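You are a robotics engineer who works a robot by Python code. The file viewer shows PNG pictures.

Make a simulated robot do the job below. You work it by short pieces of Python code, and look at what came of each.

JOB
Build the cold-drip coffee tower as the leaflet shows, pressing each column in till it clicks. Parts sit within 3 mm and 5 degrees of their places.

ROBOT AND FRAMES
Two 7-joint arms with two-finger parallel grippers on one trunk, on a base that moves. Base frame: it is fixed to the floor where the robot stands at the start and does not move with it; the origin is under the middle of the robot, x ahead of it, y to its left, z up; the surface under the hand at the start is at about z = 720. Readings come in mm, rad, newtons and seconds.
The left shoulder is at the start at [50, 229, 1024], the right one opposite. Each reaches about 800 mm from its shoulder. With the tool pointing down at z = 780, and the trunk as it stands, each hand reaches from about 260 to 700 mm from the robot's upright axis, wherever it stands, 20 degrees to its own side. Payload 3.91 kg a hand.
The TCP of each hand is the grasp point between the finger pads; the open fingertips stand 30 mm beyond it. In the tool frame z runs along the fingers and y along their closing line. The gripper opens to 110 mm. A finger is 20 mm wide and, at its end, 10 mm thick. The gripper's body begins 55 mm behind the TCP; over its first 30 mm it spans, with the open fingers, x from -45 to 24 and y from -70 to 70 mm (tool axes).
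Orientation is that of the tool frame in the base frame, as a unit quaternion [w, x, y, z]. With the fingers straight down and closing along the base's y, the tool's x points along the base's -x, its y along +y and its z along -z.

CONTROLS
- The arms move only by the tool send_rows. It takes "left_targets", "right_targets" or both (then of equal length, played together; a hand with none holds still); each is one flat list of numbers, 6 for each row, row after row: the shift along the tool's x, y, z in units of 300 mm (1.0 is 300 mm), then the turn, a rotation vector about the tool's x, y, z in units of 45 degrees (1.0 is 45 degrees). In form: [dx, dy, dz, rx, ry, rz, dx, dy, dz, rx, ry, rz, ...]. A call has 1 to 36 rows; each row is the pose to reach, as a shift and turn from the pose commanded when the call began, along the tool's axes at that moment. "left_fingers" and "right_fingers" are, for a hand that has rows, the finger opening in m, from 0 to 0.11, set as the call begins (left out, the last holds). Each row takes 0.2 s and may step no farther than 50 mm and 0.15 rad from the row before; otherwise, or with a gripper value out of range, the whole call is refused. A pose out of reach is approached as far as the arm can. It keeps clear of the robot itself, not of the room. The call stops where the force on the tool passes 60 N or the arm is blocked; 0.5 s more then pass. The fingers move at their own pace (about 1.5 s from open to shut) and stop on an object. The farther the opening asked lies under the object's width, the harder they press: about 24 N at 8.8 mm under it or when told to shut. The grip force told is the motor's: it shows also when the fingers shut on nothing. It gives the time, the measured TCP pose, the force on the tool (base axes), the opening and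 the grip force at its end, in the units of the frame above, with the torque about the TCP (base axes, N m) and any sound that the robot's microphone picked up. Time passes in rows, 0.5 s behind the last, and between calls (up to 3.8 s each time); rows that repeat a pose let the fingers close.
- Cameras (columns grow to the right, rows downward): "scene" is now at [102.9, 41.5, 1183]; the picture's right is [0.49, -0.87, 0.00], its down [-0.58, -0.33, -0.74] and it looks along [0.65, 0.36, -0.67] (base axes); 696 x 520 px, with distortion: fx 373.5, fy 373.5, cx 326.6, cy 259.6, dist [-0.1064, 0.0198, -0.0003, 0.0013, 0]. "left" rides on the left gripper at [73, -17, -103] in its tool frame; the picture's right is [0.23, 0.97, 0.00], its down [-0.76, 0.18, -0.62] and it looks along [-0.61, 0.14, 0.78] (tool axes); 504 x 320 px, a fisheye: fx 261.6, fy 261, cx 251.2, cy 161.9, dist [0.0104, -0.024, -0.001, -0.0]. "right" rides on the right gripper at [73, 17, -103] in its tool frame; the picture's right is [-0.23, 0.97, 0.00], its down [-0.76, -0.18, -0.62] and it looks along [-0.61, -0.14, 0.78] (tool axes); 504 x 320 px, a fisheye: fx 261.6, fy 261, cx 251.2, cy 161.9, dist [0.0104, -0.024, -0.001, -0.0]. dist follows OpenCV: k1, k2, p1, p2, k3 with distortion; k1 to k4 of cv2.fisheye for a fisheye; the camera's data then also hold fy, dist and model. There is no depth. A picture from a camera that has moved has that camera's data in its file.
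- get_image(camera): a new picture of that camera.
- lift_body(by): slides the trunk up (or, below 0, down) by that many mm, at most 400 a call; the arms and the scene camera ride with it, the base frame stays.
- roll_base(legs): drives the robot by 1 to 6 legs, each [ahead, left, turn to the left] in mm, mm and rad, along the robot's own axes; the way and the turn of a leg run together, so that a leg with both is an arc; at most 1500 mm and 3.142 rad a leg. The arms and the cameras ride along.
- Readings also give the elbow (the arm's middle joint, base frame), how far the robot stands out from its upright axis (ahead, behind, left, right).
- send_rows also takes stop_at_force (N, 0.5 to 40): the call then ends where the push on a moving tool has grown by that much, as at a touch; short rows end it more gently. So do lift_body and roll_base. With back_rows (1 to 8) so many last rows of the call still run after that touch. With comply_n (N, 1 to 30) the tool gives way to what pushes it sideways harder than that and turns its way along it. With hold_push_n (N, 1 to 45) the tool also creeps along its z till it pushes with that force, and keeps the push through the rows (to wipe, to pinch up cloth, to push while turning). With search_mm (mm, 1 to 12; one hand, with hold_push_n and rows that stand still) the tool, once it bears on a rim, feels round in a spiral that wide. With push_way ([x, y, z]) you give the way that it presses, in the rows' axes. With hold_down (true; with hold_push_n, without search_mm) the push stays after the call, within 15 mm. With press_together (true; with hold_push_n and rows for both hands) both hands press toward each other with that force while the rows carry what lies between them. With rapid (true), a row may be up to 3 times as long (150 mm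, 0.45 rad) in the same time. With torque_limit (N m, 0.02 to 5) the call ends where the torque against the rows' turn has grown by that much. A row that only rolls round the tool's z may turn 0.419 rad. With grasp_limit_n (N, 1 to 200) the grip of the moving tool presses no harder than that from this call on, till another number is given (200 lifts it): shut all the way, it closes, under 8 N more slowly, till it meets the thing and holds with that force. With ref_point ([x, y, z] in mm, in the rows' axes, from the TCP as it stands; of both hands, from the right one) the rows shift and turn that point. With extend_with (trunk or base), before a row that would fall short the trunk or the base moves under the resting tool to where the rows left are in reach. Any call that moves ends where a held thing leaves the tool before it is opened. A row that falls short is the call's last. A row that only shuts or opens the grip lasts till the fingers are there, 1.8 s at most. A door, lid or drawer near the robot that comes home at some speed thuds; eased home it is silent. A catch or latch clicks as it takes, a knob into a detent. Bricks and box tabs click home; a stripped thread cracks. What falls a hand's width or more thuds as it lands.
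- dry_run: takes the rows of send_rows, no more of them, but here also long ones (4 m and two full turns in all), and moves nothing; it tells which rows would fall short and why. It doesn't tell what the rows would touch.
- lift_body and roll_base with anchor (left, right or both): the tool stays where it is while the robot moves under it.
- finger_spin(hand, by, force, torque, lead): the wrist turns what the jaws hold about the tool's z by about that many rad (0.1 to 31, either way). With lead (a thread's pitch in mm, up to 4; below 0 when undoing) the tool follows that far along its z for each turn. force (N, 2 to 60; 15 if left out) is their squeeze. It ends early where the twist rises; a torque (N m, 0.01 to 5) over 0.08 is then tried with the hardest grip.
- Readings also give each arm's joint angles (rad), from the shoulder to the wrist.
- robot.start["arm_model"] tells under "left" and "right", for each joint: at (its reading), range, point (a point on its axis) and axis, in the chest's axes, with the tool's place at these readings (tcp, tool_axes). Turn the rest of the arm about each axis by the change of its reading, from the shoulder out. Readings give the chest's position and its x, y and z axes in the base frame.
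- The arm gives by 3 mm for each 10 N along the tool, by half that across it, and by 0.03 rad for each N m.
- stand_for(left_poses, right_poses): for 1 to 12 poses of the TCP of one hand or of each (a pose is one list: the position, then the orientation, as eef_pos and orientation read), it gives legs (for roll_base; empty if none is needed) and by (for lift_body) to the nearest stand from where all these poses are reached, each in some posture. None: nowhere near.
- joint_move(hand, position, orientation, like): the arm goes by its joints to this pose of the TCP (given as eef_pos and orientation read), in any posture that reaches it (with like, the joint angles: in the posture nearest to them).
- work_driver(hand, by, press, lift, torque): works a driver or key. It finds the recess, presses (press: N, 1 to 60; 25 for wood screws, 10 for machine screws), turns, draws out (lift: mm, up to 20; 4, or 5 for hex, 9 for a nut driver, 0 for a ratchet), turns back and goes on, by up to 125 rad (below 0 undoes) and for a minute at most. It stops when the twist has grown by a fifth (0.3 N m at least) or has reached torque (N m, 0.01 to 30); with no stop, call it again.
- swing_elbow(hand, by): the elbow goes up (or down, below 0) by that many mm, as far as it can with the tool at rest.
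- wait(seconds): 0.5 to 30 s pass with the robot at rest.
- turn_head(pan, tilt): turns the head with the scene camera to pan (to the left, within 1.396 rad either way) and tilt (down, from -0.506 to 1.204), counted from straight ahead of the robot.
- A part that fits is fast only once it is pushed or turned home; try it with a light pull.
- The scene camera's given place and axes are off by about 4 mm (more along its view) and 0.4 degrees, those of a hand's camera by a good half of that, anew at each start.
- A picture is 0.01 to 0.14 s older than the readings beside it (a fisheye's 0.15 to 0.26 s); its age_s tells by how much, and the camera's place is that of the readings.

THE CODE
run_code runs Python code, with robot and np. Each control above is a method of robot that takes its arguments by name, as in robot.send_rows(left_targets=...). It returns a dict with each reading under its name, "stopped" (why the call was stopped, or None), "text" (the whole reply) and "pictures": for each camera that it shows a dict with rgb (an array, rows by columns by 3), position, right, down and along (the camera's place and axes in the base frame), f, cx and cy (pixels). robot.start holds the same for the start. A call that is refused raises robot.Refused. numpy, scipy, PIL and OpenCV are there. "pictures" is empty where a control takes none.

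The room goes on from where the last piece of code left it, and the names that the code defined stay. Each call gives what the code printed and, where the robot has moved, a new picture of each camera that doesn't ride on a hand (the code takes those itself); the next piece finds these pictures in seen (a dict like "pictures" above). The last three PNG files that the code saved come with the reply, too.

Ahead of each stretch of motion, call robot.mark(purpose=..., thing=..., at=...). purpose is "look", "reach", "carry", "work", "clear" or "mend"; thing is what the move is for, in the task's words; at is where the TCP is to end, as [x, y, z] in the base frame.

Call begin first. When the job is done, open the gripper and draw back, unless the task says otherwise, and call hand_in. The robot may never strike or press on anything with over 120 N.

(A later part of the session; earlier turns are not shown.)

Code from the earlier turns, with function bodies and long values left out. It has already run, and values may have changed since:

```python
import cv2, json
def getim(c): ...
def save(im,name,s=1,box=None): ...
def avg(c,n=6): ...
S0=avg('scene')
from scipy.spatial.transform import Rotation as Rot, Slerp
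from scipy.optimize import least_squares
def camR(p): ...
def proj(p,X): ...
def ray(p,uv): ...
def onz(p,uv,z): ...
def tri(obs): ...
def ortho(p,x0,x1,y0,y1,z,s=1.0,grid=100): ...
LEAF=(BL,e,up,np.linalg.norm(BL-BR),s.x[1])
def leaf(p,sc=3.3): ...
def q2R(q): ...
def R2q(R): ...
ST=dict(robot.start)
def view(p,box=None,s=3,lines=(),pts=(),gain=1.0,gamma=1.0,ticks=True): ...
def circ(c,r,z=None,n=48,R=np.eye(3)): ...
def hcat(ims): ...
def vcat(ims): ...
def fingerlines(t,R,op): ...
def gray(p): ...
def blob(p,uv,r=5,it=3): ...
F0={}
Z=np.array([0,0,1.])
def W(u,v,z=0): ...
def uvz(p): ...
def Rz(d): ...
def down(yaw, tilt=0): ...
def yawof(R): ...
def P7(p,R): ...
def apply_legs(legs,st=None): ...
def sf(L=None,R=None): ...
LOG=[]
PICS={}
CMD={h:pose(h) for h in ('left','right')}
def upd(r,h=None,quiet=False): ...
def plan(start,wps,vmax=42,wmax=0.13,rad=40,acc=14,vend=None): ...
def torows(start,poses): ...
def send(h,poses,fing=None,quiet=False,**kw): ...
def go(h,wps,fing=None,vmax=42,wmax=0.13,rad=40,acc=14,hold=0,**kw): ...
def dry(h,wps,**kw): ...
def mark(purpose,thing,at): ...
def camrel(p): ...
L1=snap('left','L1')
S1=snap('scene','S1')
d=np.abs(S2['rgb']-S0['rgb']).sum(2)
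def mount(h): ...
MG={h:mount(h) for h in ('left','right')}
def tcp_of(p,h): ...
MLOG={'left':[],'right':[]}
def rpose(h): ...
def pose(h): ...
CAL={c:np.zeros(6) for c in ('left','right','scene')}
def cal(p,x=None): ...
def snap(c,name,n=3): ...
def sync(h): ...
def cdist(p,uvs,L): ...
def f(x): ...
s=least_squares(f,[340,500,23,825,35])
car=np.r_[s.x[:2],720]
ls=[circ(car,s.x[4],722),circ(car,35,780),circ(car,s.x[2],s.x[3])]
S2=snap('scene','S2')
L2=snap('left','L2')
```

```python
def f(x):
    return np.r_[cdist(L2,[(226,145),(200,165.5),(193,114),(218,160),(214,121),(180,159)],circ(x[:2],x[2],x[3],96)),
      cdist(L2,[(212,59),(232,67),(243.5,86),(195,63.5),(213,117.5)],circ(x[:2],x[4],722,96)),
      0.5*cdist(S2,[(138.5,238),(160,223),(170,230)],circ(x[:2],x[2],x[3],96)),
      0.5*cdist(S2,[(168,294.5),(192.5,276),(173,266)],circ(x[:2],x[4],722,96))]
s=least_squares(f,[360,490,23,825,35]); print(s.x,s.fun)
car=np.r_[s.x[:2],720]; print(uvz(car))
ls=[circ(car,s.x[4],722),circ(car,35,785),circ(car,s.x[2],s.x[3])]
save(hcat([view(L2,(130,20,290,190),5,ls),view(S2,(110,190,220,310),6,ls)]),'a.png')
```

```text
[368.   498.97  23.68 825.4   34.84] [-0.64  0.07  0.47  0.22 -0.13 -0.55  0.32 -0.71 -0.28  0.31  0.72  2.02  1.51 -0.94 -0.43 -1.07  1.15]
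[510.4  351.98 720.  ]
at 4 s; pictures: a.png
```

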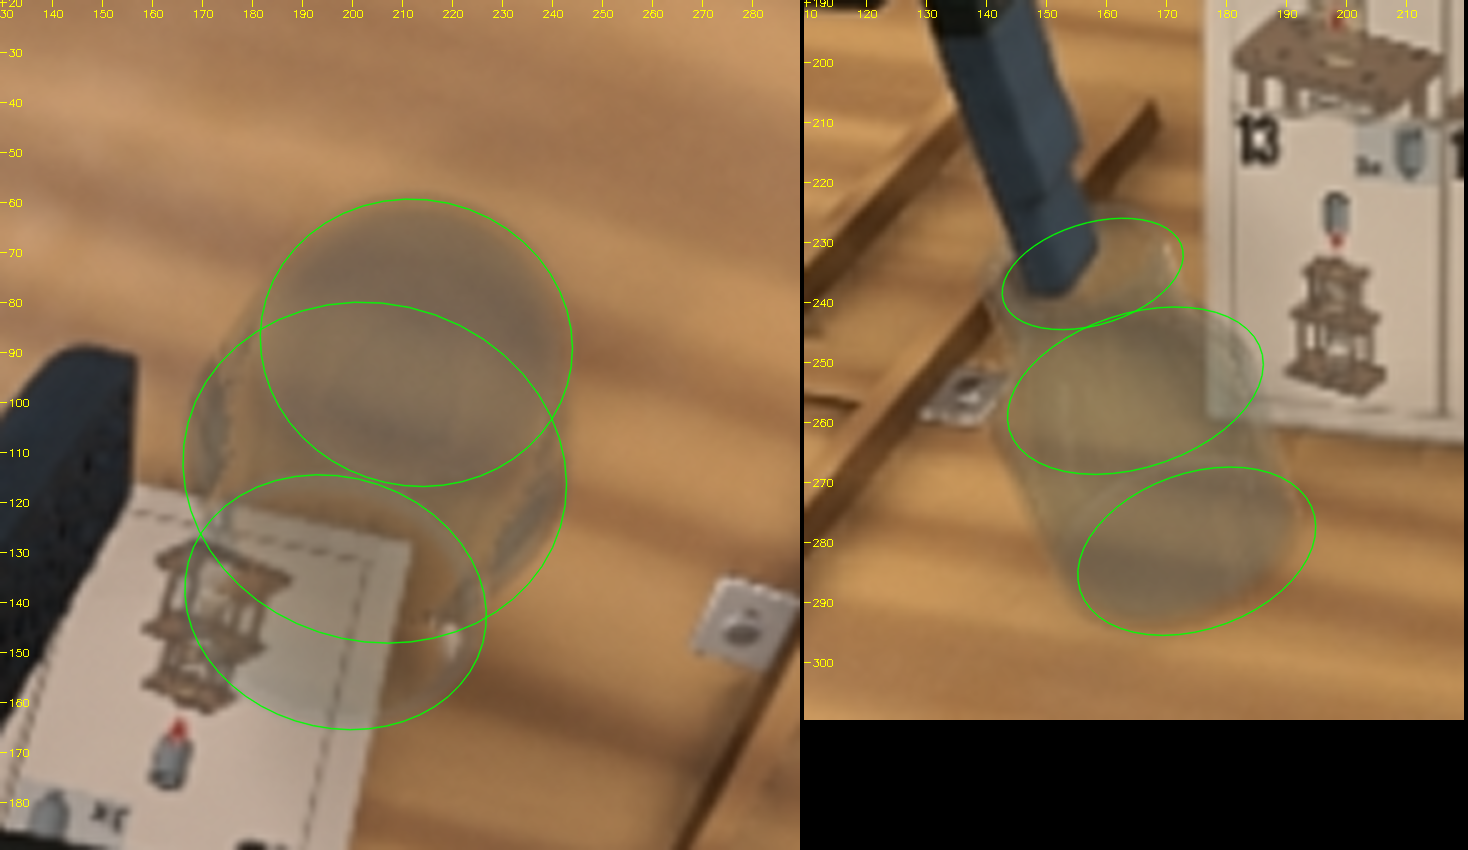

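```python
def send(h,poses,fing=None,quiet=False,keep=False,**kw):
    assert len(poses)<=36,len(poses)
    a={h+'_targets':torows(CMD[h],poses)}
    if fing is not None: a[h+'_fingers']=fing/1000
    r=upd(robot.send_rows(**a,**kw),h,quiet)
    tgt=(poses[-1][0].copy(),poses[-1][1].copy()); m=pose(h)
    CMD[h]=tgt if (keep and not r['stopped']) else m
    LOG[-1]['cmd']=(h,tgt,m)
    if not quiet:
        print('   TCP',m[0],'uvz',uvz(m[0]),'meas-cmd',m[0]-tgt[0],np.degrees(Rot.from_matrix(m[1]@tgt[1].T).as_rotvec()))
    return r
sync('left')
mark('reach','carafe',car+Z*74)
go('left',[(car+Z*160,down(20)),car+Z*74],fing=96,rad=25)
L3=snap('left','L3'); S3=snap('scene','S3')
save(hcat([view(L3,(120,30,390,240),3,ls),view(S3,(110,190,220,310),5,ls)]),'a.png')
```

```text
clock: 5.4 | left_eef_pos: [366.2, 499.1, 791.9] | left_orientation: [0.001, -0.176, 0.984, -0.001] | left_force: [-0.1, 0.1, -0.7] | left_torque: [0.01, 0.01, 0.06] | left_opening: 96.0 | left_finger_force: 0.0 | left_joint angles: [0.393, 1.567, -0.525, 1.766, 1.543, -1.436, 0.553] | left_elbow: [71.5, 537.0, 1024.5] | left joints allow a turn about the tool's z of: [3.491, -2.443] | trunk travel left (down, up): [-244.0, 259.0] | robot x, y, heading: [0.7, -2.4, 0.003]
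   TCP [366.17 497.89 792.65] uvz [508.32 351.55 792.65] meas-cmd [-1.83 -1.08 -1.35] [-0.11 -0.21  0.41]
at 5 s; pictures: scene, a.png
```

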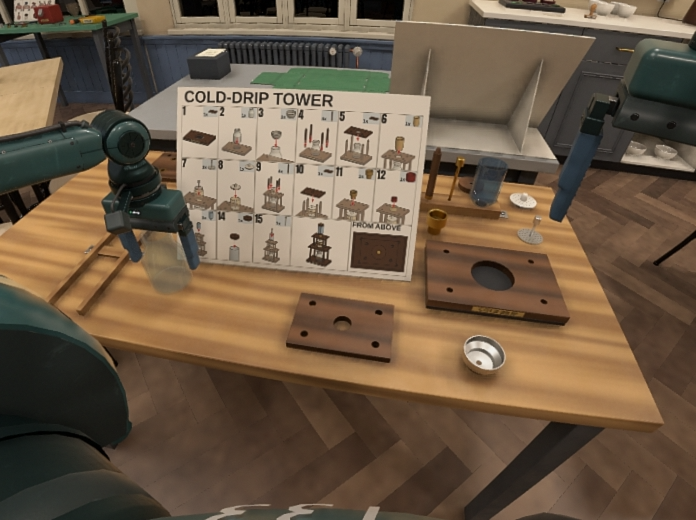

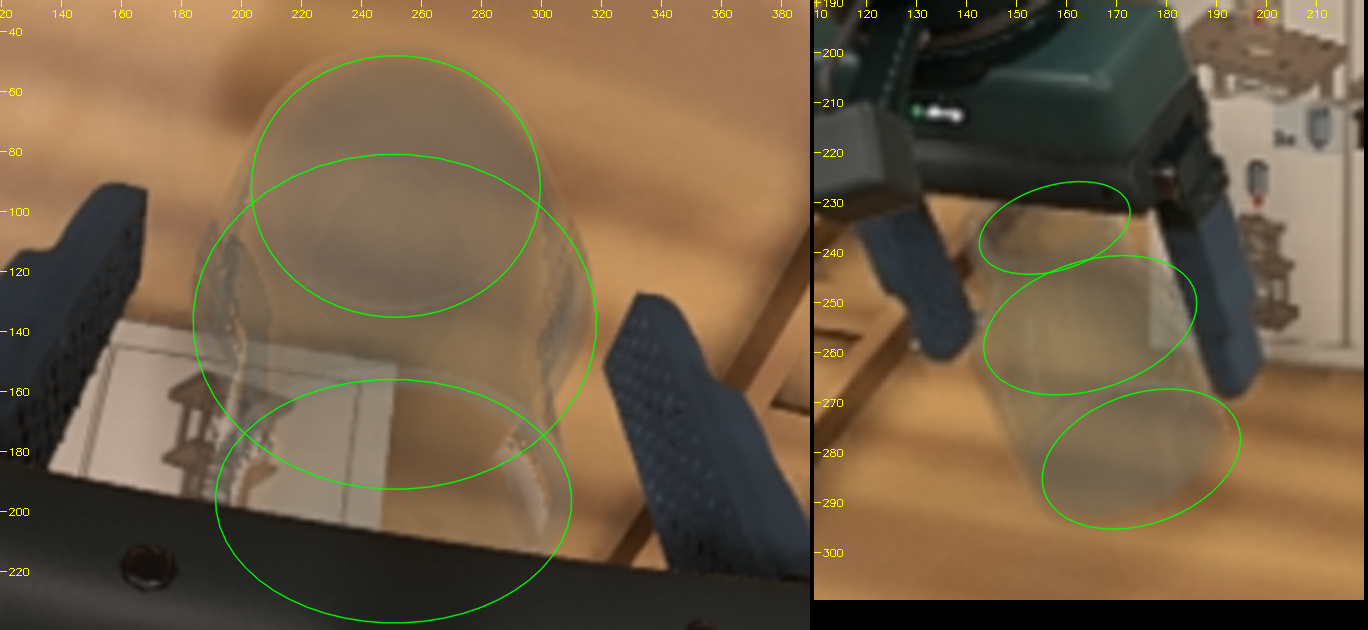

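```python
NF={'left':1,'right':1}; MEAS={h:pose(h) for h in ('left','right')}
def sync(h):
    MEAS[h]=pose(h); CMD[h]=MEAS[h]; NF[h]=1; return CMD[h]
def send(h,poses,fing=None,quiet=False,load=False,**kw):
    assert len(poses)<=36,len(poses)
    a={h+'_targets':torows(CMD[h],poses)}
    if fing is not None: a[h+'_fingers']=fing/1000
    r=upd(robot.send_rows(**a,**kw),h,quiet)
    tgt=(poses[-1][0].copy(),poses[-1][1].copy()); m=pose(h); MEAS[h]=m
    e=m[0]-tgt[0]; er=Rot.from_matrix(m[1]@tgt[1].T).as_rotvec()
    if r['stopped'] or 'hold_push_n' in kw or 'comply_n' in kw or (np.linalg.norm(e)>8 and not load):
        CMD[h]=m; NF[h]=1
    elif load: CMD[h]=tgt
    else:
        NF[h]=min(NF[h]+1,5); k=1/NF[h]; CMD[h]=(tgt[0]+k*e,Rot.from_rotvec(k*er).as_matrix()@tgt[1])
    LOG[-1]['cmd']=(h,tgt,m)
    if not quiet:
        print('   TCP',m[0],'uvz',uvz(m[0]),'lean',np.degrees(m[1][:2,2]),'yaw',round(yawof(m[1]),1),'meas-cmd',e,np.degrees(er))
    return r
def grip(h,fing,n=1,**kw): return send(h,[CMD[h]]*n,fing,load=True,**kw)
CMD['left']=(np.array([367.8,498.8,792.8]),down(20.1)); NF['left']=3
grip('left',62)
L4=snap('left','L4')
mark('carry','carafe',[629,16,809])
go('left',[CMD['left'][0]+Z*60,(W(440,290,905),down(0))],vmax=36)
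L5=snap('left','L5')
save(vcat([view(L4,None,2),view(L5,None,2)]),'a.png')
```

```text
clock: 6.1 | left_eef_pos: [366.1, 499.1, 791.8] | left_orientation: [0.002, -0.176, 0.984, -0.001] | left_force: [0.1, -1.2, -0.3] | left_mean force: [0.1, 0.19, -0.16] | left_torque: [-0.01, 0.01, 0.03] | left_opening: 70.2 | left_finger_force: 19.4 | left_joint angles: [0.393, 1.569, -0.525, 1.766, 1.543, -1.435, 0.553] | left_elbow: [71.5, 537.0, 1024.5] | left joints allow a turn about the tool's z of: [3.491, -2.443] | trunk travel left (down, up): [-244.0, 259.0] | robot x, y, heading: [0.7, -2.4, 0.003]
   TCP [366.21 497.85 792.66] uvz [508.34 351.5  792.66] lean [ 0.23 -0.13] yaw 20.4 meas-cmd [-1.59 -0.95 -0.14] [-0.13 -0.23  0.3 ]
clock: 8.0 | left_eef_pos: [321.1, 419.6, 906.0] | left_orientation: [0.004, 0.002, 1.0, 0.001] | left_force: [-0.4, -0.5, -1.9] | left_torque: [0.01, -0.03, 0.04] | left_opening: 70.2 | left_finger_force: 19.3 | left_joint angles: [0.541, 1.737, -0.386, 2.103, 1.772, -1.632, 0.463] | left_elbow: [42.4, 534.3, 1073.6] | left joints allow a turn about the tool's z of: [3.491, -2.967] | trunk travel left (down, up): [-244.0, 259.0] | robot x, y, heading: [0.7, -2.4, 0.003]
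   TCP [320.29 418.86 906.08] uvz [439.21 291.76 906.08] lean [0.27 0.09] yaw -0.0 meas-cmd [-1.32  1.41  1.08] [ 0.09 -0.27 -0.  ]
at 8 s; pictures: scene, a.png
```

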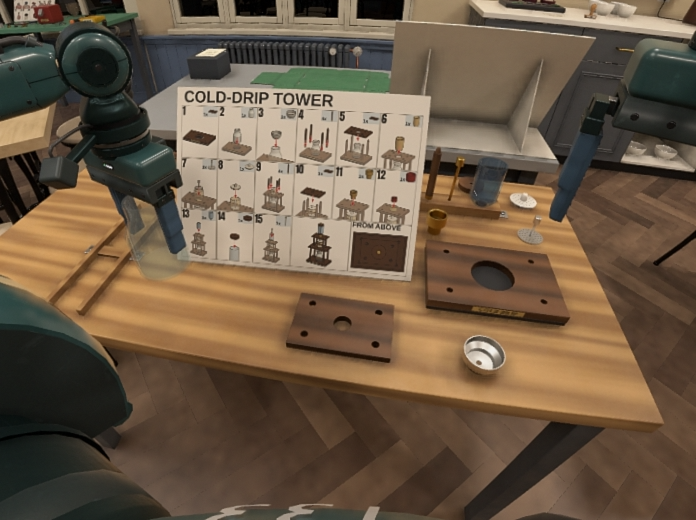

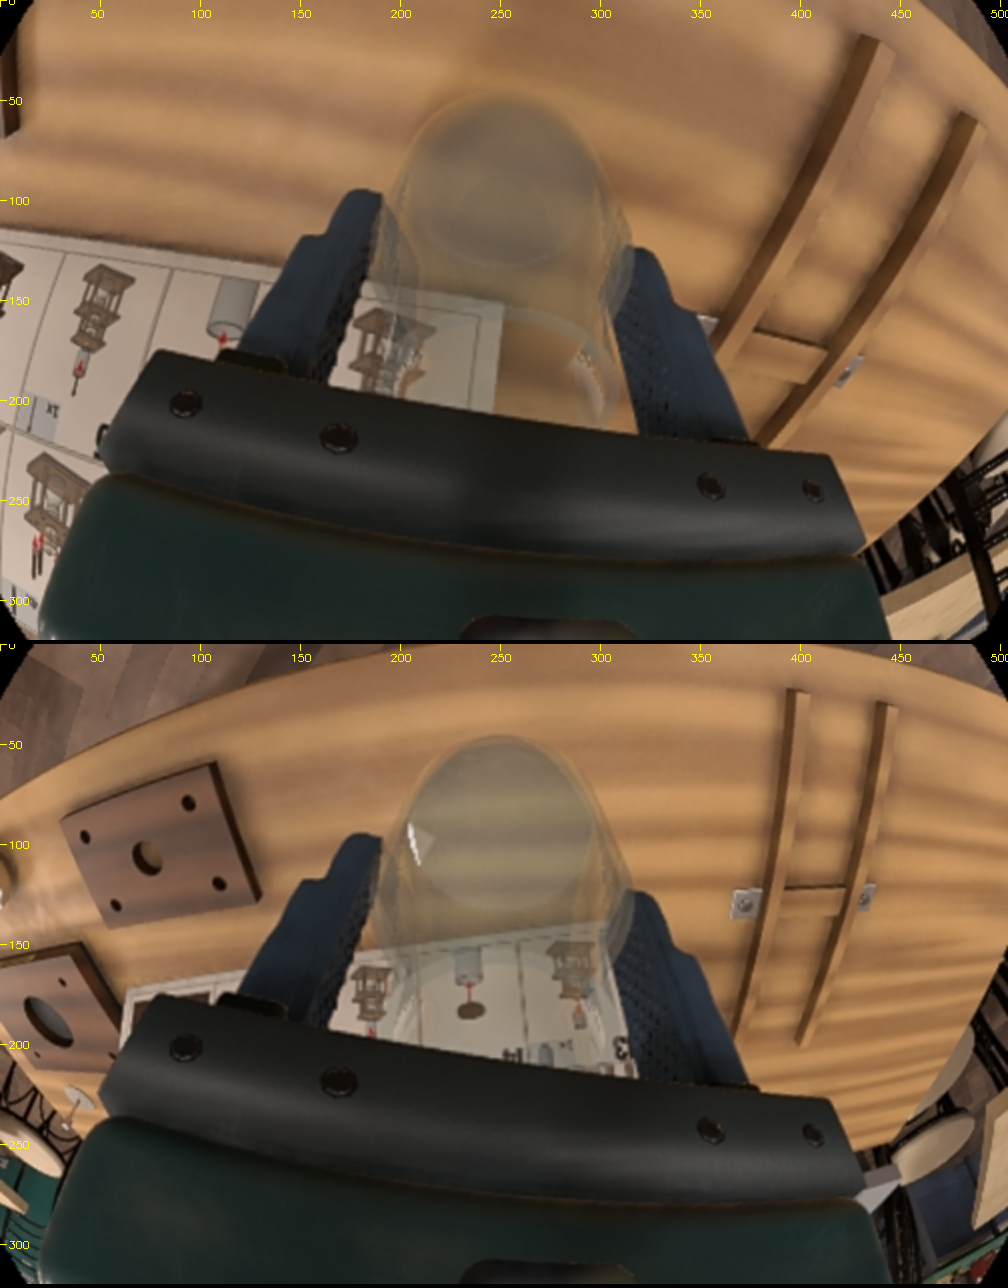

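```python
r=sf(L=[(W(920,-180,755),down(0)),(W(875,-300,760),down(0)),(W(846,150,850),down(19))])
r=sf(L=[(W(970,-180,755),down(0)),(W(925,-300,760),down(0)),(W(846,150,850),down(19))])
r=sf(L=[(W(1020,100,855),down(0))])
r=sf(L=[(W(1060,100,855),down(0))])
r=sf(L=[(W(1100,100,855),down(0))])
r=sf(L=[(W(850,100,855),down(19))],R=[(W(850,-300,855),down(19))])
r=sf(L=[(W(900,100,855),down(19))],R=[(W(900,-300,855),down(19))])
print(ST['stands out'])
```

```text
legs: [[225.0, 0.0, 0.0], [0.0, 0.0, -1.047]]
by: -200.0
   -> u,v [212.84 -75.11] heading -59.8
legs: [[825.0, -375.0, 0.0], [0.0, 0.0, 0.262]]
by: 0.0
   -> u,v [ 659.71 -623.68] heading 15.2
legs: [[825.0, -375.0, 0.0]]
by: 0.0
   -> u,v [ 659.71 -623.68] heading 0.2
legs: None
by: None
legs: None
by: None
legs: None
by: None
legs: None
by: None
[457.0, 295.0, 601.0, 386.0]
at 8 s; pictures: scene
```

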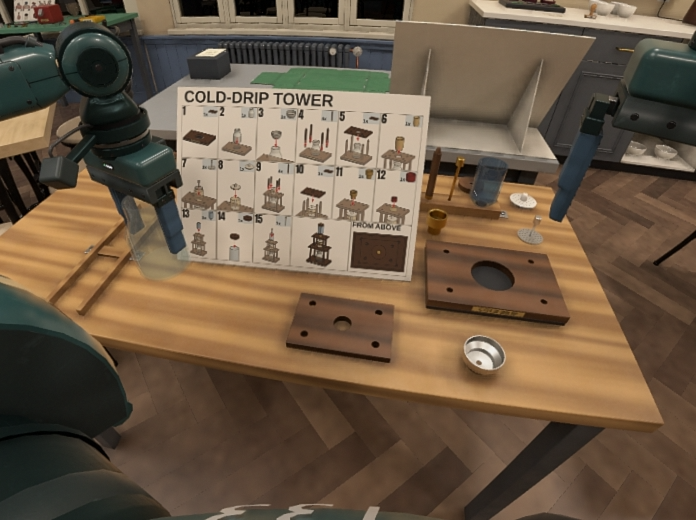

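```python
def leg_to(x,y,hd,st=None):
    x0,y0,h0=ST['robot x, y, heading'] if st is None else st; t=np.radians(hd)-h0
    d=Rz(-np.degrees(h0))[:2,:2]@np.array([x-x0,y-y0])
    if abs(t)>1e-6:
        s,c=np.sin(t)/t,(1-np.cos(t))/t; d=np.linalg.solve([[s,-c],[c,s]],d)
    return [float(d[0]),float(d[1]),float(t)]
def drive(legs,**kw):
    r=upd(robot.roll_base(legs=legs,**kw)); sync('left'); sync('right')
    print('   left TCP',MEAS['left'][0],uvz(MEAS['left'][0]),'robot uv',uvz(ST['robot x, y, heading'][:2])); return r
mark('carry','carafe',[629,16,809])
go('left',[(np.array([418,205,875]),down(5))],vmax=40)
L6=snap('left','L6')
lg=leg_to(160,45,-30); print(lg)
drive([lg])
L7=snap('left','L7'); S7=snap('scene','S7')
save(vcat([view(L6,None,2),view(L7,None,2)]),'a.png')
```

```text
clock: 10.3 | left_eef_pos: [416.6, 206.0, 875.3] | left_orientation: [0.002, -0.044, 0.999, -0.003] | left_force: [-0.2, 0.4, -2.0] | left_torque: [-0.01, -0.01, 0.01] | left_opening: 70.2 | left_finger_force: 19.7 | left_joint angles: [1.403, 0.873, -1.222, 1.974, 1.557, -1.81, 1.168] | left_elbow: [259.5, 451.7, 992.2] | left joints allow a turn about the tool's z of: [4.014, -1.745] | trunk travel left (down, up): [-244.0, 259.0] | robot x, y, heading: [0.7, -2.4, 0.003]
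   TCP [417.79 204.54 874.35] uvz [461.62  57.38 874.35] lean [ 0.14 -0.32] yaw 5.0 meas-cmd [-0.21 -0.46 -0.65] [-0.32 -0.14  0.02]
[143.38532627430408, 87.81337637350194, -0.5265987755982988]
clock: 16.9 | left_eef_pos: [621.2, 15.6, 875.2] | left_orientation: [0.001, 0.216, 0.976, -0.002] | left_force: [0.3, -0.8, -2.0] | left_torque: [0.0, 0.01, -0.03] | left_opening: 70.2 | left_finger_force: 20.0 | left_joint angles: [1.403, 0.873, -1.22, 1.972, 1.555, -1.81, 1.164] | left_elbow: [610.2, 308.2, 992.8] | right_eef_pos: [484.9, -211.9, 1036.2] | right_orientation: [0.0, 0.258, 0.966, 0.0] | right_force: [-0.5, -0.1, -0.1] | right_torque: [0.0, 0.0, -0.02] | right_opening: 109.9 | right_finger_force: 0.0 | right_joint angles: [1.787, 0.353, -1.182, 1.623, -1.321, 2.014, -1.775] | right_elbow: [291.7, -399.4, 1091.2] | trunk travel left (down, up): [-242.0, 261.0] | robot x, y, heading: [157.1, 45.7, -0.522]
   left TCP [622.35  15.07 875.75] [ 593.35 -188.37  875.75] robot uv [163.42  -7.94   0.  ]
at 17 s; pictures: scene, a.png
```

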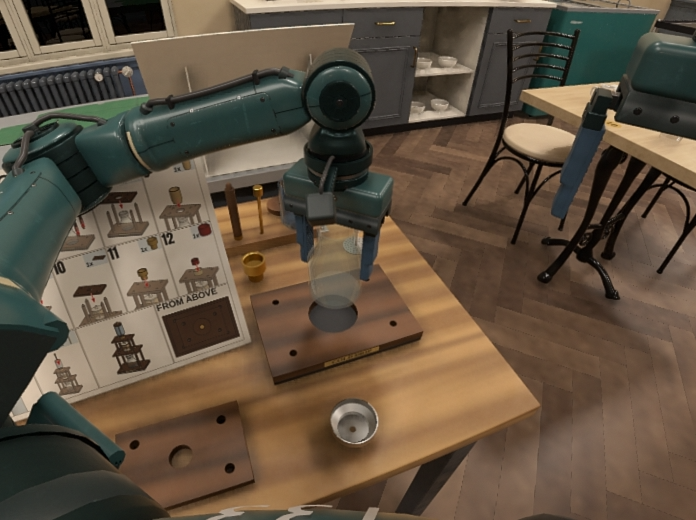

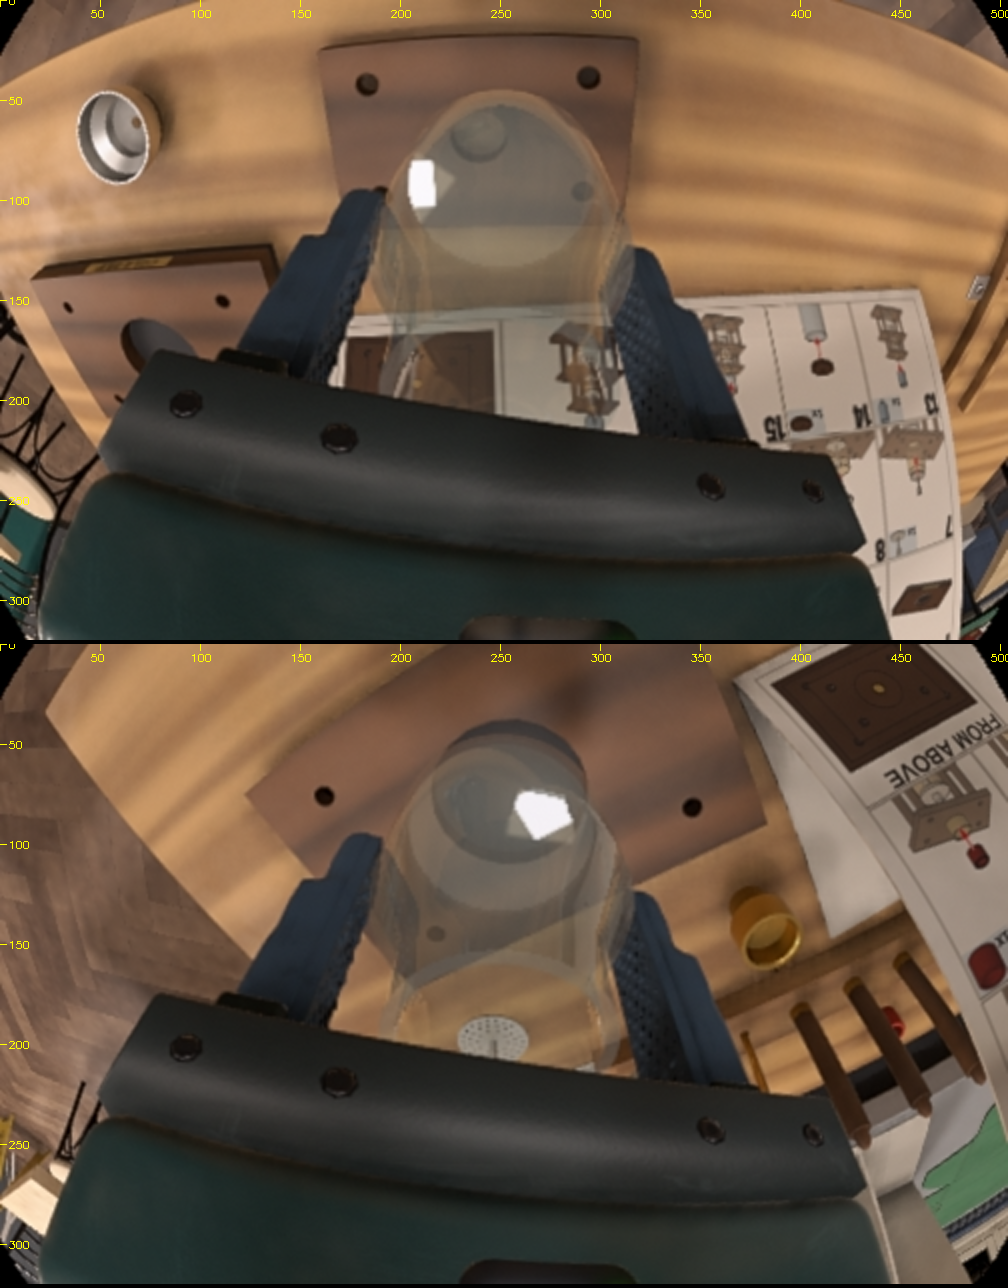

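```python
BLl,e_,up_,w_,h_=LEAF
def poly(P,n=20,closed=True):
    P=[np.asarray(a,float) for a in P]
    if closed: P=P+[P[0]]
    return np.vstack([np.linspace(a,b,n) for a,b in zip(P[:-1],P[1:])])
LF=poly([BLl,BLl+e_*w_,BLl+e_*w_+up_*h_,BLl+up_*h_])
save(view(S7,(0,60,460,520),3,[LF]),'a.png')
PT={'bNL':[559.5,70.6,746],'bNR':[606.4,-70.6,746],'bFR':[696.2,-38.7,746],'bFL':[649.5,102.5,746],'t1':[379.8,234.6,734],'t2':[413.1,136,734],'t3':[469.4,155.6,734],'t4':[435.2,253.6,734],'fun':[461,-4,722]}
PT={k:np.array(v,float) for k,v in PT.items()}
OBS=[]
for k,o in F0.items():
    for c,uv in o.items(): OBS.append((c+'0',k,uv))
def addobs(pn,k,uv=None,r=5,refine=True):
    p=PICS[pn]; uv0=proj(p,PT[k]) if uv is None else np.array(uv,float)
    uv=blob(p,uv0,r) if refine else uv0
    OBS[:]=[o for o in OBS if o[:2]!=(pn,k)]; OBS.append((pn,k,uv)); return uv
for k in ('t1','t2','t3','t4','bNL','bFL'): addobs('L5',k,r=5.5 if k[0]=='t' else 4)
for k,r in (('t1',9),('t2',8),('t4',7),('bNL',6),('bNR',5)): addobs('L6',k,r=r)
for k in ('bNR','bFR','bFL'): addobs('L7',k,r=7)
for k in ('bNR','bNL','bFL','t2','t3','t4'): addobs('S7',k,r=6 if k[0]=='b' else 8)
addobs('L2','t4',r=7)
addobs('S0','fun',(478.3,362),4.5); addobs('R0','fun',(291.2,55),4)
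ims=[]
for pn,k,uv in OBS:
    im=view(PICS[pn],(uv[0]-10,uv[1]-10,uv[0]+11,uv[1]+11),6,pts=[uv],ticks=False); cv2.putText(im,pn+k,(2,12),0,0.4,(255,255,0),1); ims.append(im)
save(vcat([hcat(ims[i:i+10]) for i in range(0,len(ims),10)]),'b.png')
def ba(verbose=True):
    ks=sorted({o[1] for o in OBS if sum(q[1]==o[1] for q in OBS)>1}); cs=['left','right','scene']
    x0=np.r_[np.concatenate([CAL[c] for c in cs]),np.concatenate([PT[k] for k in ks])]
    ob=[o for o in OBS if o[1] in ks]; pns=sorted({o[0] for o in ob})
    def f(x):
        for pn in pns: i=cs.index(PICS[pn]['cam']); cal(PICS[pn],x[6*i:6*i+6])
        r=[(proj(PICS[pn],x[18+3*ks.index(k):21+3*ks.index(k)])-uv)/0.3 for pn,k,uv in ob]
        pr=x[:18]/np.r_[[1.5]*3,[3]*3,[1.5]*3,[3]*3,[3,3,5],[5]*3]
        return np.r_[np.concatenate(r),pr]
    s=least_squares(f,x0,loss='soft_l1',f_scale=2); sd=np.sqrt(np.diag(np.linalg.inv(s.jac.T@s.jac)))
    for i,c in enumerate(cs): CAL[c]=s.x[6*i:6*i+6]; print(c,CAL[c],'+-',sd[6*i:6*i+6])
    for i,k in enumerate(ks):
        PT[k]=s.x[18+3*i:21+3*i]
        if verbose: print(k,PT[k],'+-',sd[18+3*i:21+3*i])
    for p in PICS.values(): cal(p)
    res=s.fun[:2*len(ob)].reshape(-1,2)*0.3; print('rms',res.std(),[(o[0],o[1],r) for o,r in zip(ob,res) if np.abs(r).max()>0.7])
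ba()
```

```text
left [ 2.41  0.23 -0.3   5.37  4.37 -4.36] +- [0.79 0.9  1.07 1.34 1.15 0.88]
right [ 0.71  0.98  0.5  -2.78  1.9  -1.98] +- [1.08 1.23 1.08 2.31 2.31 1.89]
scene [-0.57  1.41  9.76 -2.28  0.41 -4.12] +- [1.17 1.75 1.01 2.94 2.03 1.51]
bFL [651.84 106.11 741.77] +- [0.98 0.89 1.44]
bFR [701.17 -36.79 742.38] +- [1.39 0.83 1.84]
bNL [559.3   73.22 743.56] +- [1.01 0.79 1.44]
bNR [609.96 -68.87 742.8 ] +- [0.96 0.69 1.48]
fun [465.9   -2.97 714.02] +- [1.19 0.7  2.14]
t1 [379.08 235.65 731.95] +- [0.69 0.85 1.3 ]
t2 [413.81 137.43 731.45] +- [0.69 0.78 1.3 ]
t3 [470.58 157.46 731.16] +- [0.76 0.83 1.33]
t4 [435.75 255.4  731.43] +- [0.74 0.87 1.23]
rms 0.15107447630569845 []
at 17 s; pictures: a.png, b.png
```

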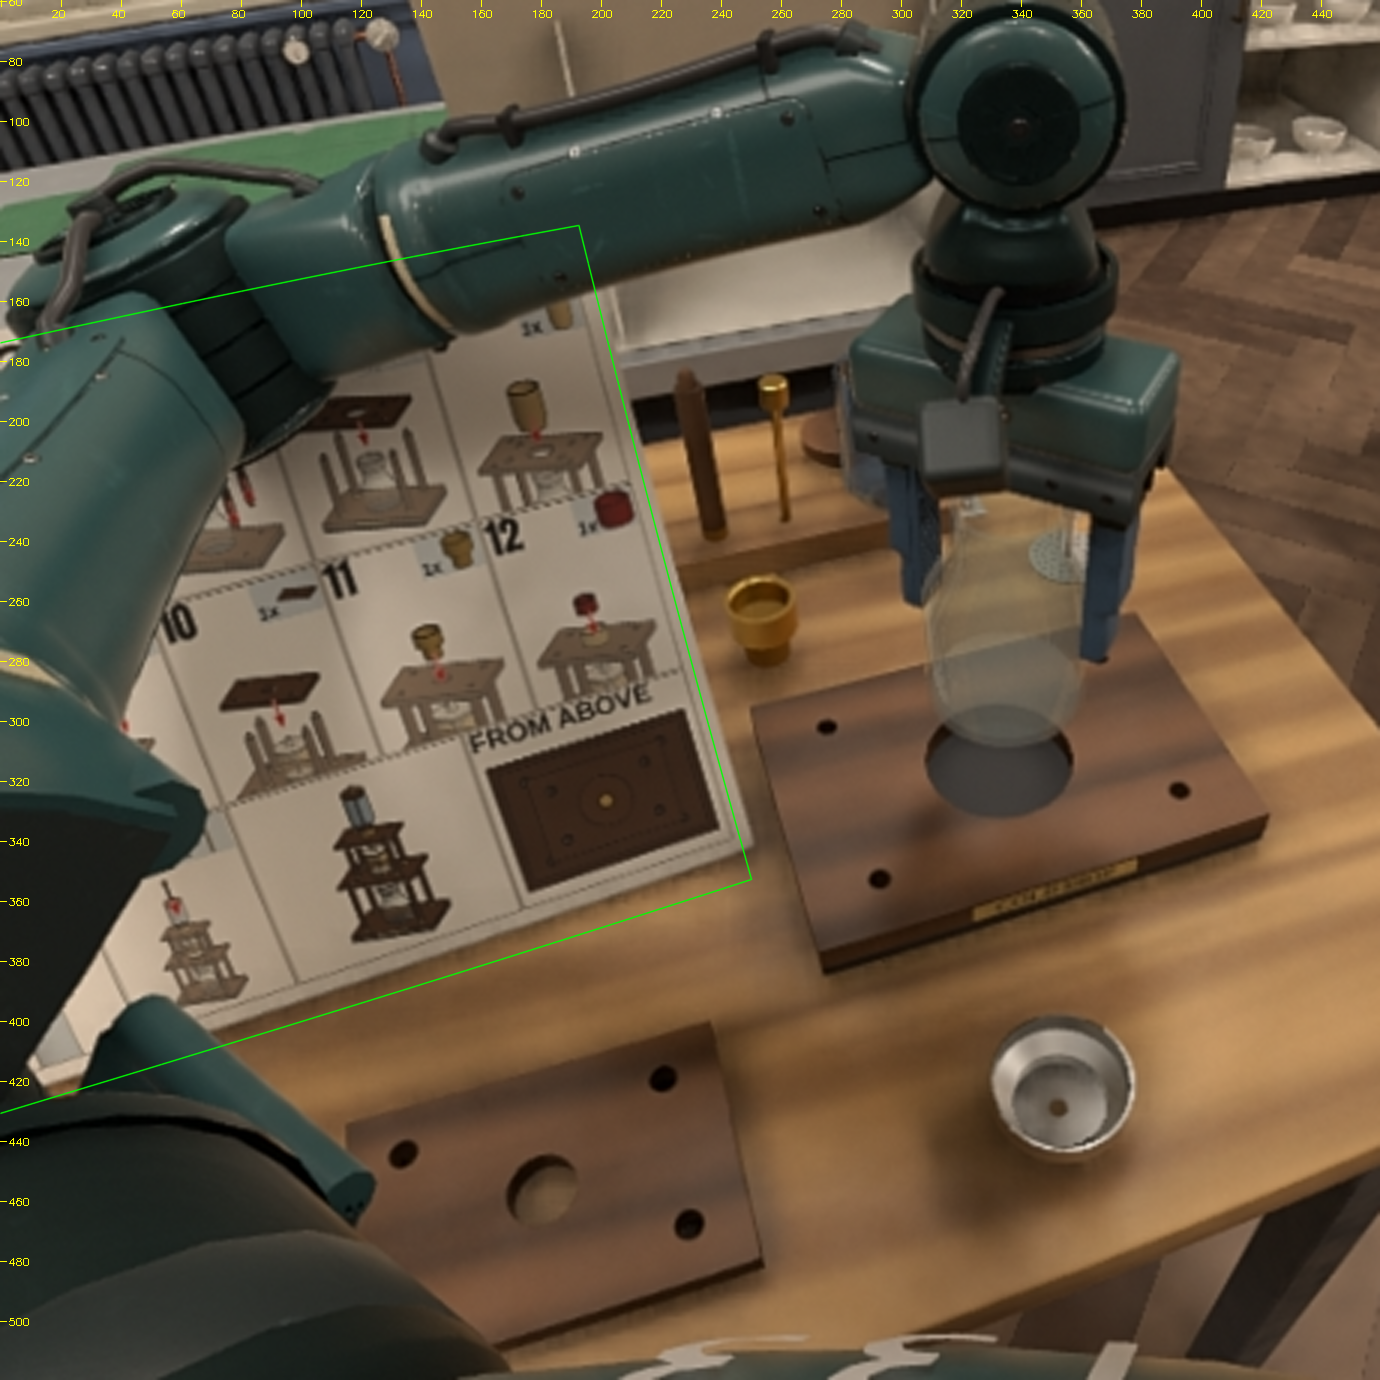

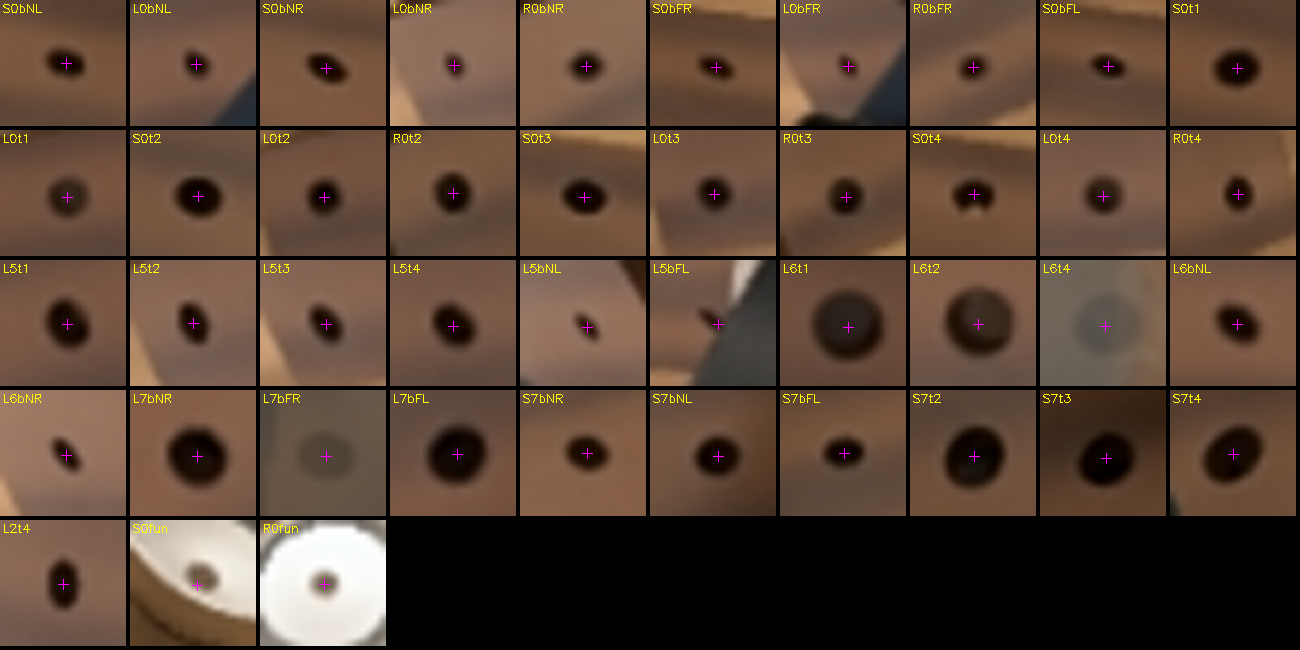

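```python
OBS[:]=[o for o in OBS if o[:2] not in (('L5','bFL'),('S0','t4'),('L6','t4'))]
addobs('S0','fun',(478.4,362.1),refine=False); addobs('S7','fun',(352.3,428.5),4.5)
ba()
def fitleaf(obs,x0,fix=None):
    def corners(x):
        e=np.array([np.sin(x[3]),-np.cos(x[3]),0]); n=np.array([-e[1],e[0],0]); up=n*np.sin(x[4])+Z*np.cos(x[4]); b=x[:3]
        return {'BL':b,'BR':b+e*x[5],'TL':b+up*x[6],'TR':b+e*x[5]+up*x[6]}
    def f(x):
        c=corners(x); r=[]
        for p,k,uv in obs:
            r.append(proj(p,c[k])-uv if len(k)==2 else cdist(p,uv,np.linspace(c[k[:2]],c[k[2:]],30)))
        if fix is not None: r.append((x-x0)[fix]*100)
        return np.concatenate(r)
    s=least_squares(f,x0); c=corners(s.x); print(s.x,s.fun); print({k:uvz(v) for k,v in c.items()}); return s.x,c
x0,c0=fitleaf([(S0,'BL',(177.2,258.8)),(S0,'BR',(410.8,279.8)),(S0,'TL',(177,86)),(S0,'TR',(430.5,95)),(L2,'BL',(211.5,128.5)),(L3,'BL',(251.5,151))],np.array([411,538,722,0.38,0.53,431,308]))
x1,c1=fitleaf([(S7,'BR',(250.3,341.3)),(S7,'BLBR',[(72,402),(13,422),(170,369)]),(S7,'BRTR',[(201,158),(213,207)]),(L7,'BR',(366.5,18))],x0.copy(),[2,5,6])
LF0=poly([c0[k] for k in ('BL','BR','TR','TL')]);LF=poly([c1[k] for k in ('BL','BR','TR','TL')])
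save(view(S7,(0,60,360,450),3,[LF,(LF0,1)]),'a.png')
save(view(L7,(330,0,504,280),4,[LF,(LF0,1)]),'b.png')
print(uvz(ST['left_elbow']))
```

```text
left [ 2.33  0.09 -0.38  5.54  4.56 -5.14] +- [0.8  0.91 1.07 1.34 1.17 1.02]
right [ 0.77  0.95  0.39 -2.7   2.02 -1.65] +- [1.09 1.21 1.07 2.32 2.33 1.85]
scene [ 0.08  1.78  9.14 -1.12 -0.57 -3.22] +- [1.21 1.86 1.04 3.3  2.09 1.6 ]
bFL [650.9  105.73 743.15] +- [1.12 0.94 1.75]
bFR [700.83 -36.72 742.68] +- [1.4  0.84 1.85]
bNL [559.34  73.17 743.61] +- [1.02 0.8  1.45]
bNR [609.8  -68.86 743.01] +- [0.96 0.7  1.49]
fun [464.32  -2.99 719.49] +- [1.03 0.67 2.05]
t1 [378.94 235.5  732.16] +- [0.7  0.85 1.31]
t2 [413.66 137.39 731.79] +- [0.71 0.78 1.31]
t3 [470.49 157.48 731.44] +- [0.78 0.84 1.33]
t4 [435.62 255.59 731.81] +- [0.8  0.88 1.24]
rms 0.12960582670001128 []
[405.48 527.48 725.28   0.39   0.53 421.18 301.43] [-0.47  0.64  0.22  0.31 -0.07  0.28 -0.21 -0.28  0.12 -0.1  -0.35  0.49]
{'BL': array([555.12, 366.73, 725.28]), 'BR': array([581.19, -53.64, 725.28]), 'TL': array([708.14, 376.22, 984.81]), 'TR': array([734.21, -44.15, 984.81])}
[416.13 521.18 725.28   0.43   0.35 421.18 301.43] [-0.15 -0.45 -0.15  0.04  0.21  0.28 -0.39 -0.08 -0.33 -0.   -0.   -0.  ]
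{'BL': array([563.14, 357.31, 725.28]), 'BR': array([604.28, -61.85, 725.28]), 'TL': array([ 667.34,  367.54, 1007.95]), 'TR': array([ 708.47,  -51.63, 1007.95])}
[677.3   92.75 992.8 ]
at 17 s; pictures: a.png, b.png
```

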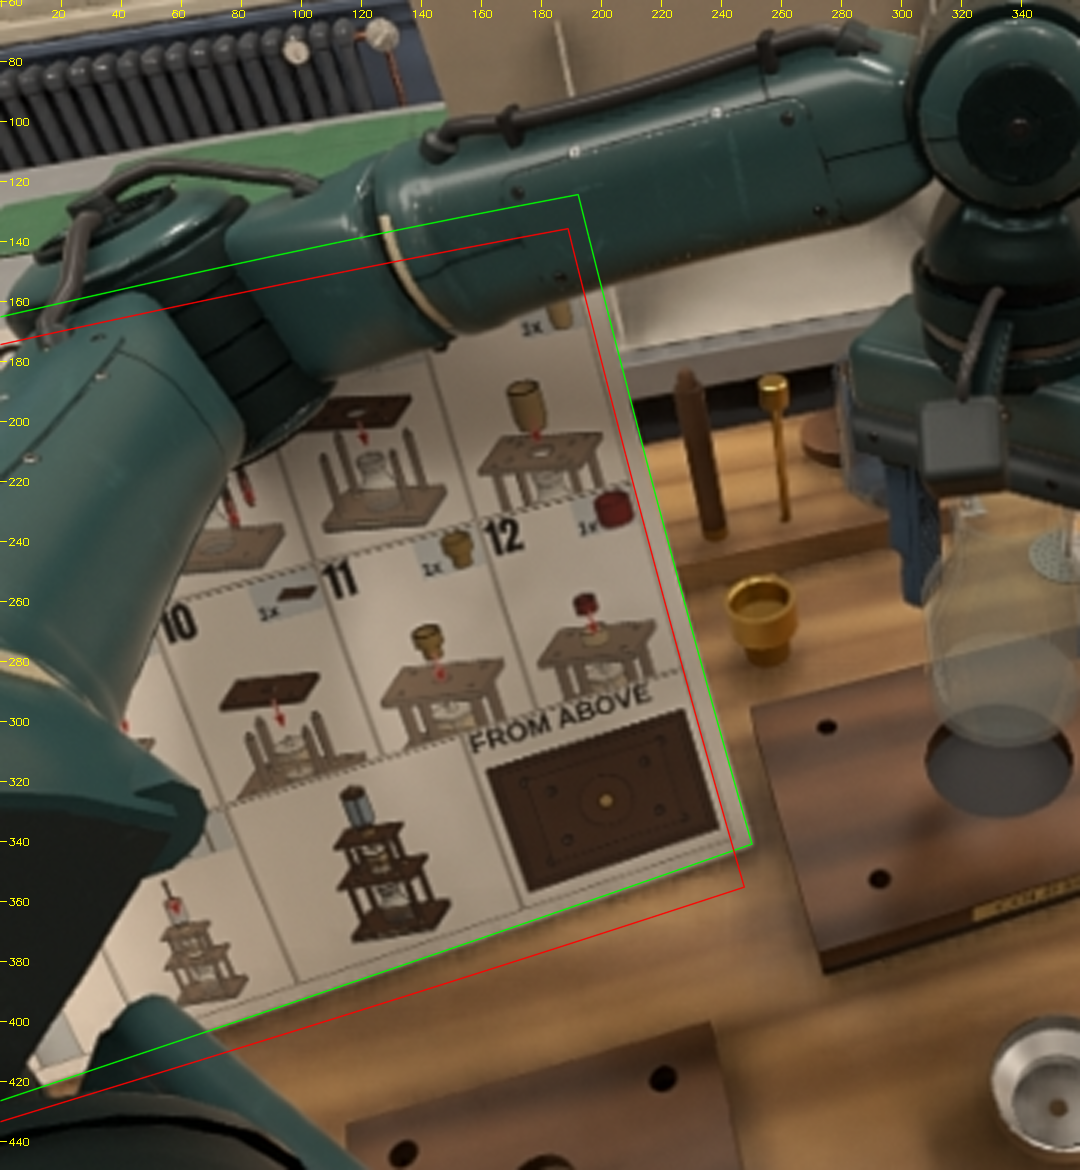

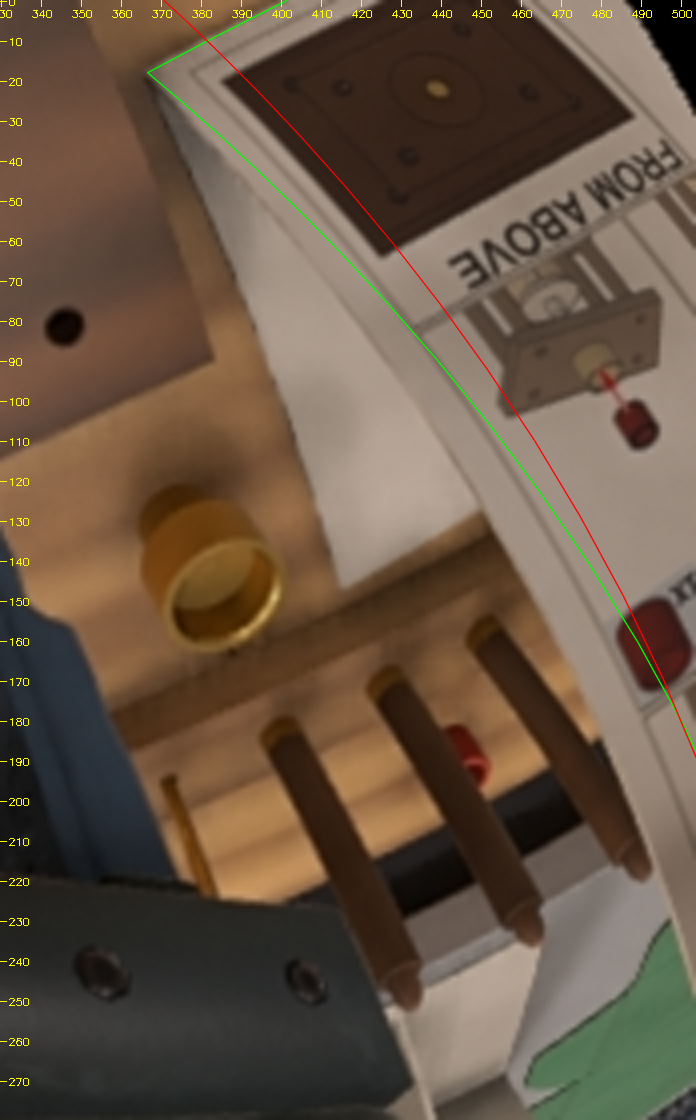

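```python
AM=robot.start['arm_model']
def rodr(a,t):
    K=np.array([[0,-a[2],a[1]],[a[2],0,-a[0]],[-a[1],a[0],0]]); return np.eye(3)+np.sin(t)*K+(1-np.cos(t))*K@K
AMN={h:{k:np.array(v,float) for k,v in AM[h].items()} for h in AM}
for h in AMN: AMN[h]['axis']/=np.linalg.norm(AMN[h]['axis'],axis=1,keepdims=True)
def fk(h,q):
    m=AMN[h]; R=np.eye(3); t=np.zeros(3); Ps=[];As=[]
    for i in range(7):
        p=R@m['point'][i]+t; a=R@m['axis'][i]; Ps.append(p);As.append(a)
        Q=rodr(a,q[i]-m['at'][i]); R=Q@R; t=Q@(t-p)+p
    return R@m['tcp']+t,R@m['tool_axes'].T,np.array(Ps),np.array(As)
def chest(st=None):
    st=ST if st is None else st
    return np.array(st['chest position'],float),Rz(np.degrees(st['robot x, y, heading'][2]))
def jac(h,q):
    t,R,Ps,As=fk(h,q); return t,R,np.vstack([np.cross(As,t-Ps).T/1000,As.T])
def iktrack(h,q,poses,ch,w=None,k0=0,qn=None,sub=3):
    q=np.array(q,float); out=[]; w=np.ones(7) if w is None else w; lo,hi=AMN[h]['range'].T
    for p,R in poses:
        p=ch[1].T@(p-ch[0]); R=ch[1].T@R
        for it in range(sub):
            t,Rc,J=jac(h,q); e=np.r_[(p-t)/1000,Rot.from_matrix(R@Rc.T).as_rotvec()]
            Ji=(w[:,None]*J.T)@np.linalg.inv((J*w)@J.T+1e-5*np.eye(6)); dq=Ji@e
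            if k0 and it==0: dq+=k0*(np.eye(7)-Ji@J)@(qn-q)
            q=np.clip(q+dq,lo,hi)
        out.append(q.copy())
    return out
for l in [robot.start]+LOG:
    ch=chest(l); t,R,Ps,As=fk('left',l['left_joint angles'])
    print(np.array(l['left_joint angles']),ch[0]+ch[1]@t-l['left_eef_pos'],ch[0]+ch[1]@Ps[3]-l['left_elbow'])
prev=robot.start
mid=AMN['left']['range'].mean(1)
for l in LOG:
    if 'cmd' in l:
        a=(np.array(prev['left_eef_pos']),q2R(prev['left_orientation'])); b=(np.array(l['left_eef_pos']),q2R(l['left_orientation']))
        ps=plan(a,[b]); ch=chest(prev)
        q=iktrack('left',prev['left_joint angles'],ps,ch)[-1]
        q2=iktrack('left',prev['left_joint angles'],ps,ch,k0=0.03,qn=mid)[-1]
        print(len(ps),'pred elbow',ch[0]+ch[1]@fk('left',q)[2][3],ch[0]+ch[1]@fk('left',q2)[2][3],'actual',l['left_elbow'])
    prev=l
X,r=tri([(S0,(438.3,147.5)),(S7,(228.5,183.5)),(L7,(431.8,250.5))]); print('col1 top',uvz(X),r)
X,r=tri([(S0,(428.7,196.5)),(S7,(237.7,238)),(L7,(399.5,182))]); print('col1 foot',uvz(X),r)
for uv in [(426,169.5),(451,157.5)]: print(uvz(onz(L7,uv,X[2])))
print('leaflet foot corner',uvz(onz(L7,(415,147),722)),'rack edge',uvz(onz(L7,(415,149),720)))
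```

```text
[-0.15  2.22  0.53  1.84  2.28 -1.67  0.53] [-0.51 -0.56  0.33] [ 0.28  0.22 -2.33]
[ 0.57  1.9  -0.64  1.89  1.82 -1.45  0.55] [-1.17  1.08  0.07] [-3.88  0.98  1.18]
[ 0.57  1.9  -0.64  1.89  1.82 -1.45  0.55] [-1.23  1.13  0.17] [-3.87  0.97  1.21]
[ 0.39  1.57 -0.53  1.77  1.54 -1.44  0.55] [-0.17  0.9   0.31] [-2.22  1.77 -3.25]
[ 0.39  1.57 -0.53  1.77  1.54 -1.44  0.55] [-0.1   1.53  0.91] [-2.45  1.79 -2.68]
[ 0.54  1.74 -0.39  2.1   1.77 -1.63  0.46] [-1.18  0.85 -0.3 ] [ 0.03  1.51 -1.5 ]
[ 1.4   0.87 -1.22  1.97  1.56 -1.81  1.17] [-0.22  1.55 -1.17] [ 1.02  3.68 -0.32]
[ 1.4   0.87 -1.22  1.97  1.55 -1.81  1.16] [0.43 1.62 0.51] [-0.25  1.8   0.12]
10 pred elbow [  15.1   527.7  1104.51] [  14.28  531.03 1090.4 ] actual [18.2, 524.8, 1107.5]
6 pred elbow [  70.07  538.7  1019.89] [  70.07  538.7  1019.92] actual [71.5, 537.0, 1024.5]
1 pred elbow [  69.68  538.74 1020.34] [  69.68  538.74 1020.34] actual [71.5, 537.0, 1024.5]
7 pred elbow [  43.26  535.59 1072.99] [  43.38  535.71 1072.23] actual [42.4, 534.3, 1073.6]
9 pred elbow [266.04 434.01 936.79] [266.09 433.74 936.25] actual [259.5, 451.7, 992.2]
col1 top [830.89 -85.15 854.44] [array([ 0.2, -0.1]), array([-0.3,  0. ]), array([-0.1, -0.2])]
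col1 foot [823.92 -84.16 743.83] [array([-0.3,  0.2]), array([ 0.6, -0.1]), array([0.4, 0.2])]
[823.46 -40.94 743.83]
[825.02   4.   743.83]
leaflet foot corner [795.32 -45.   722.  ] rack edge [801.01 -44.69 720.  ]
at 17 s; pictures: none, as the robot has not moved
```

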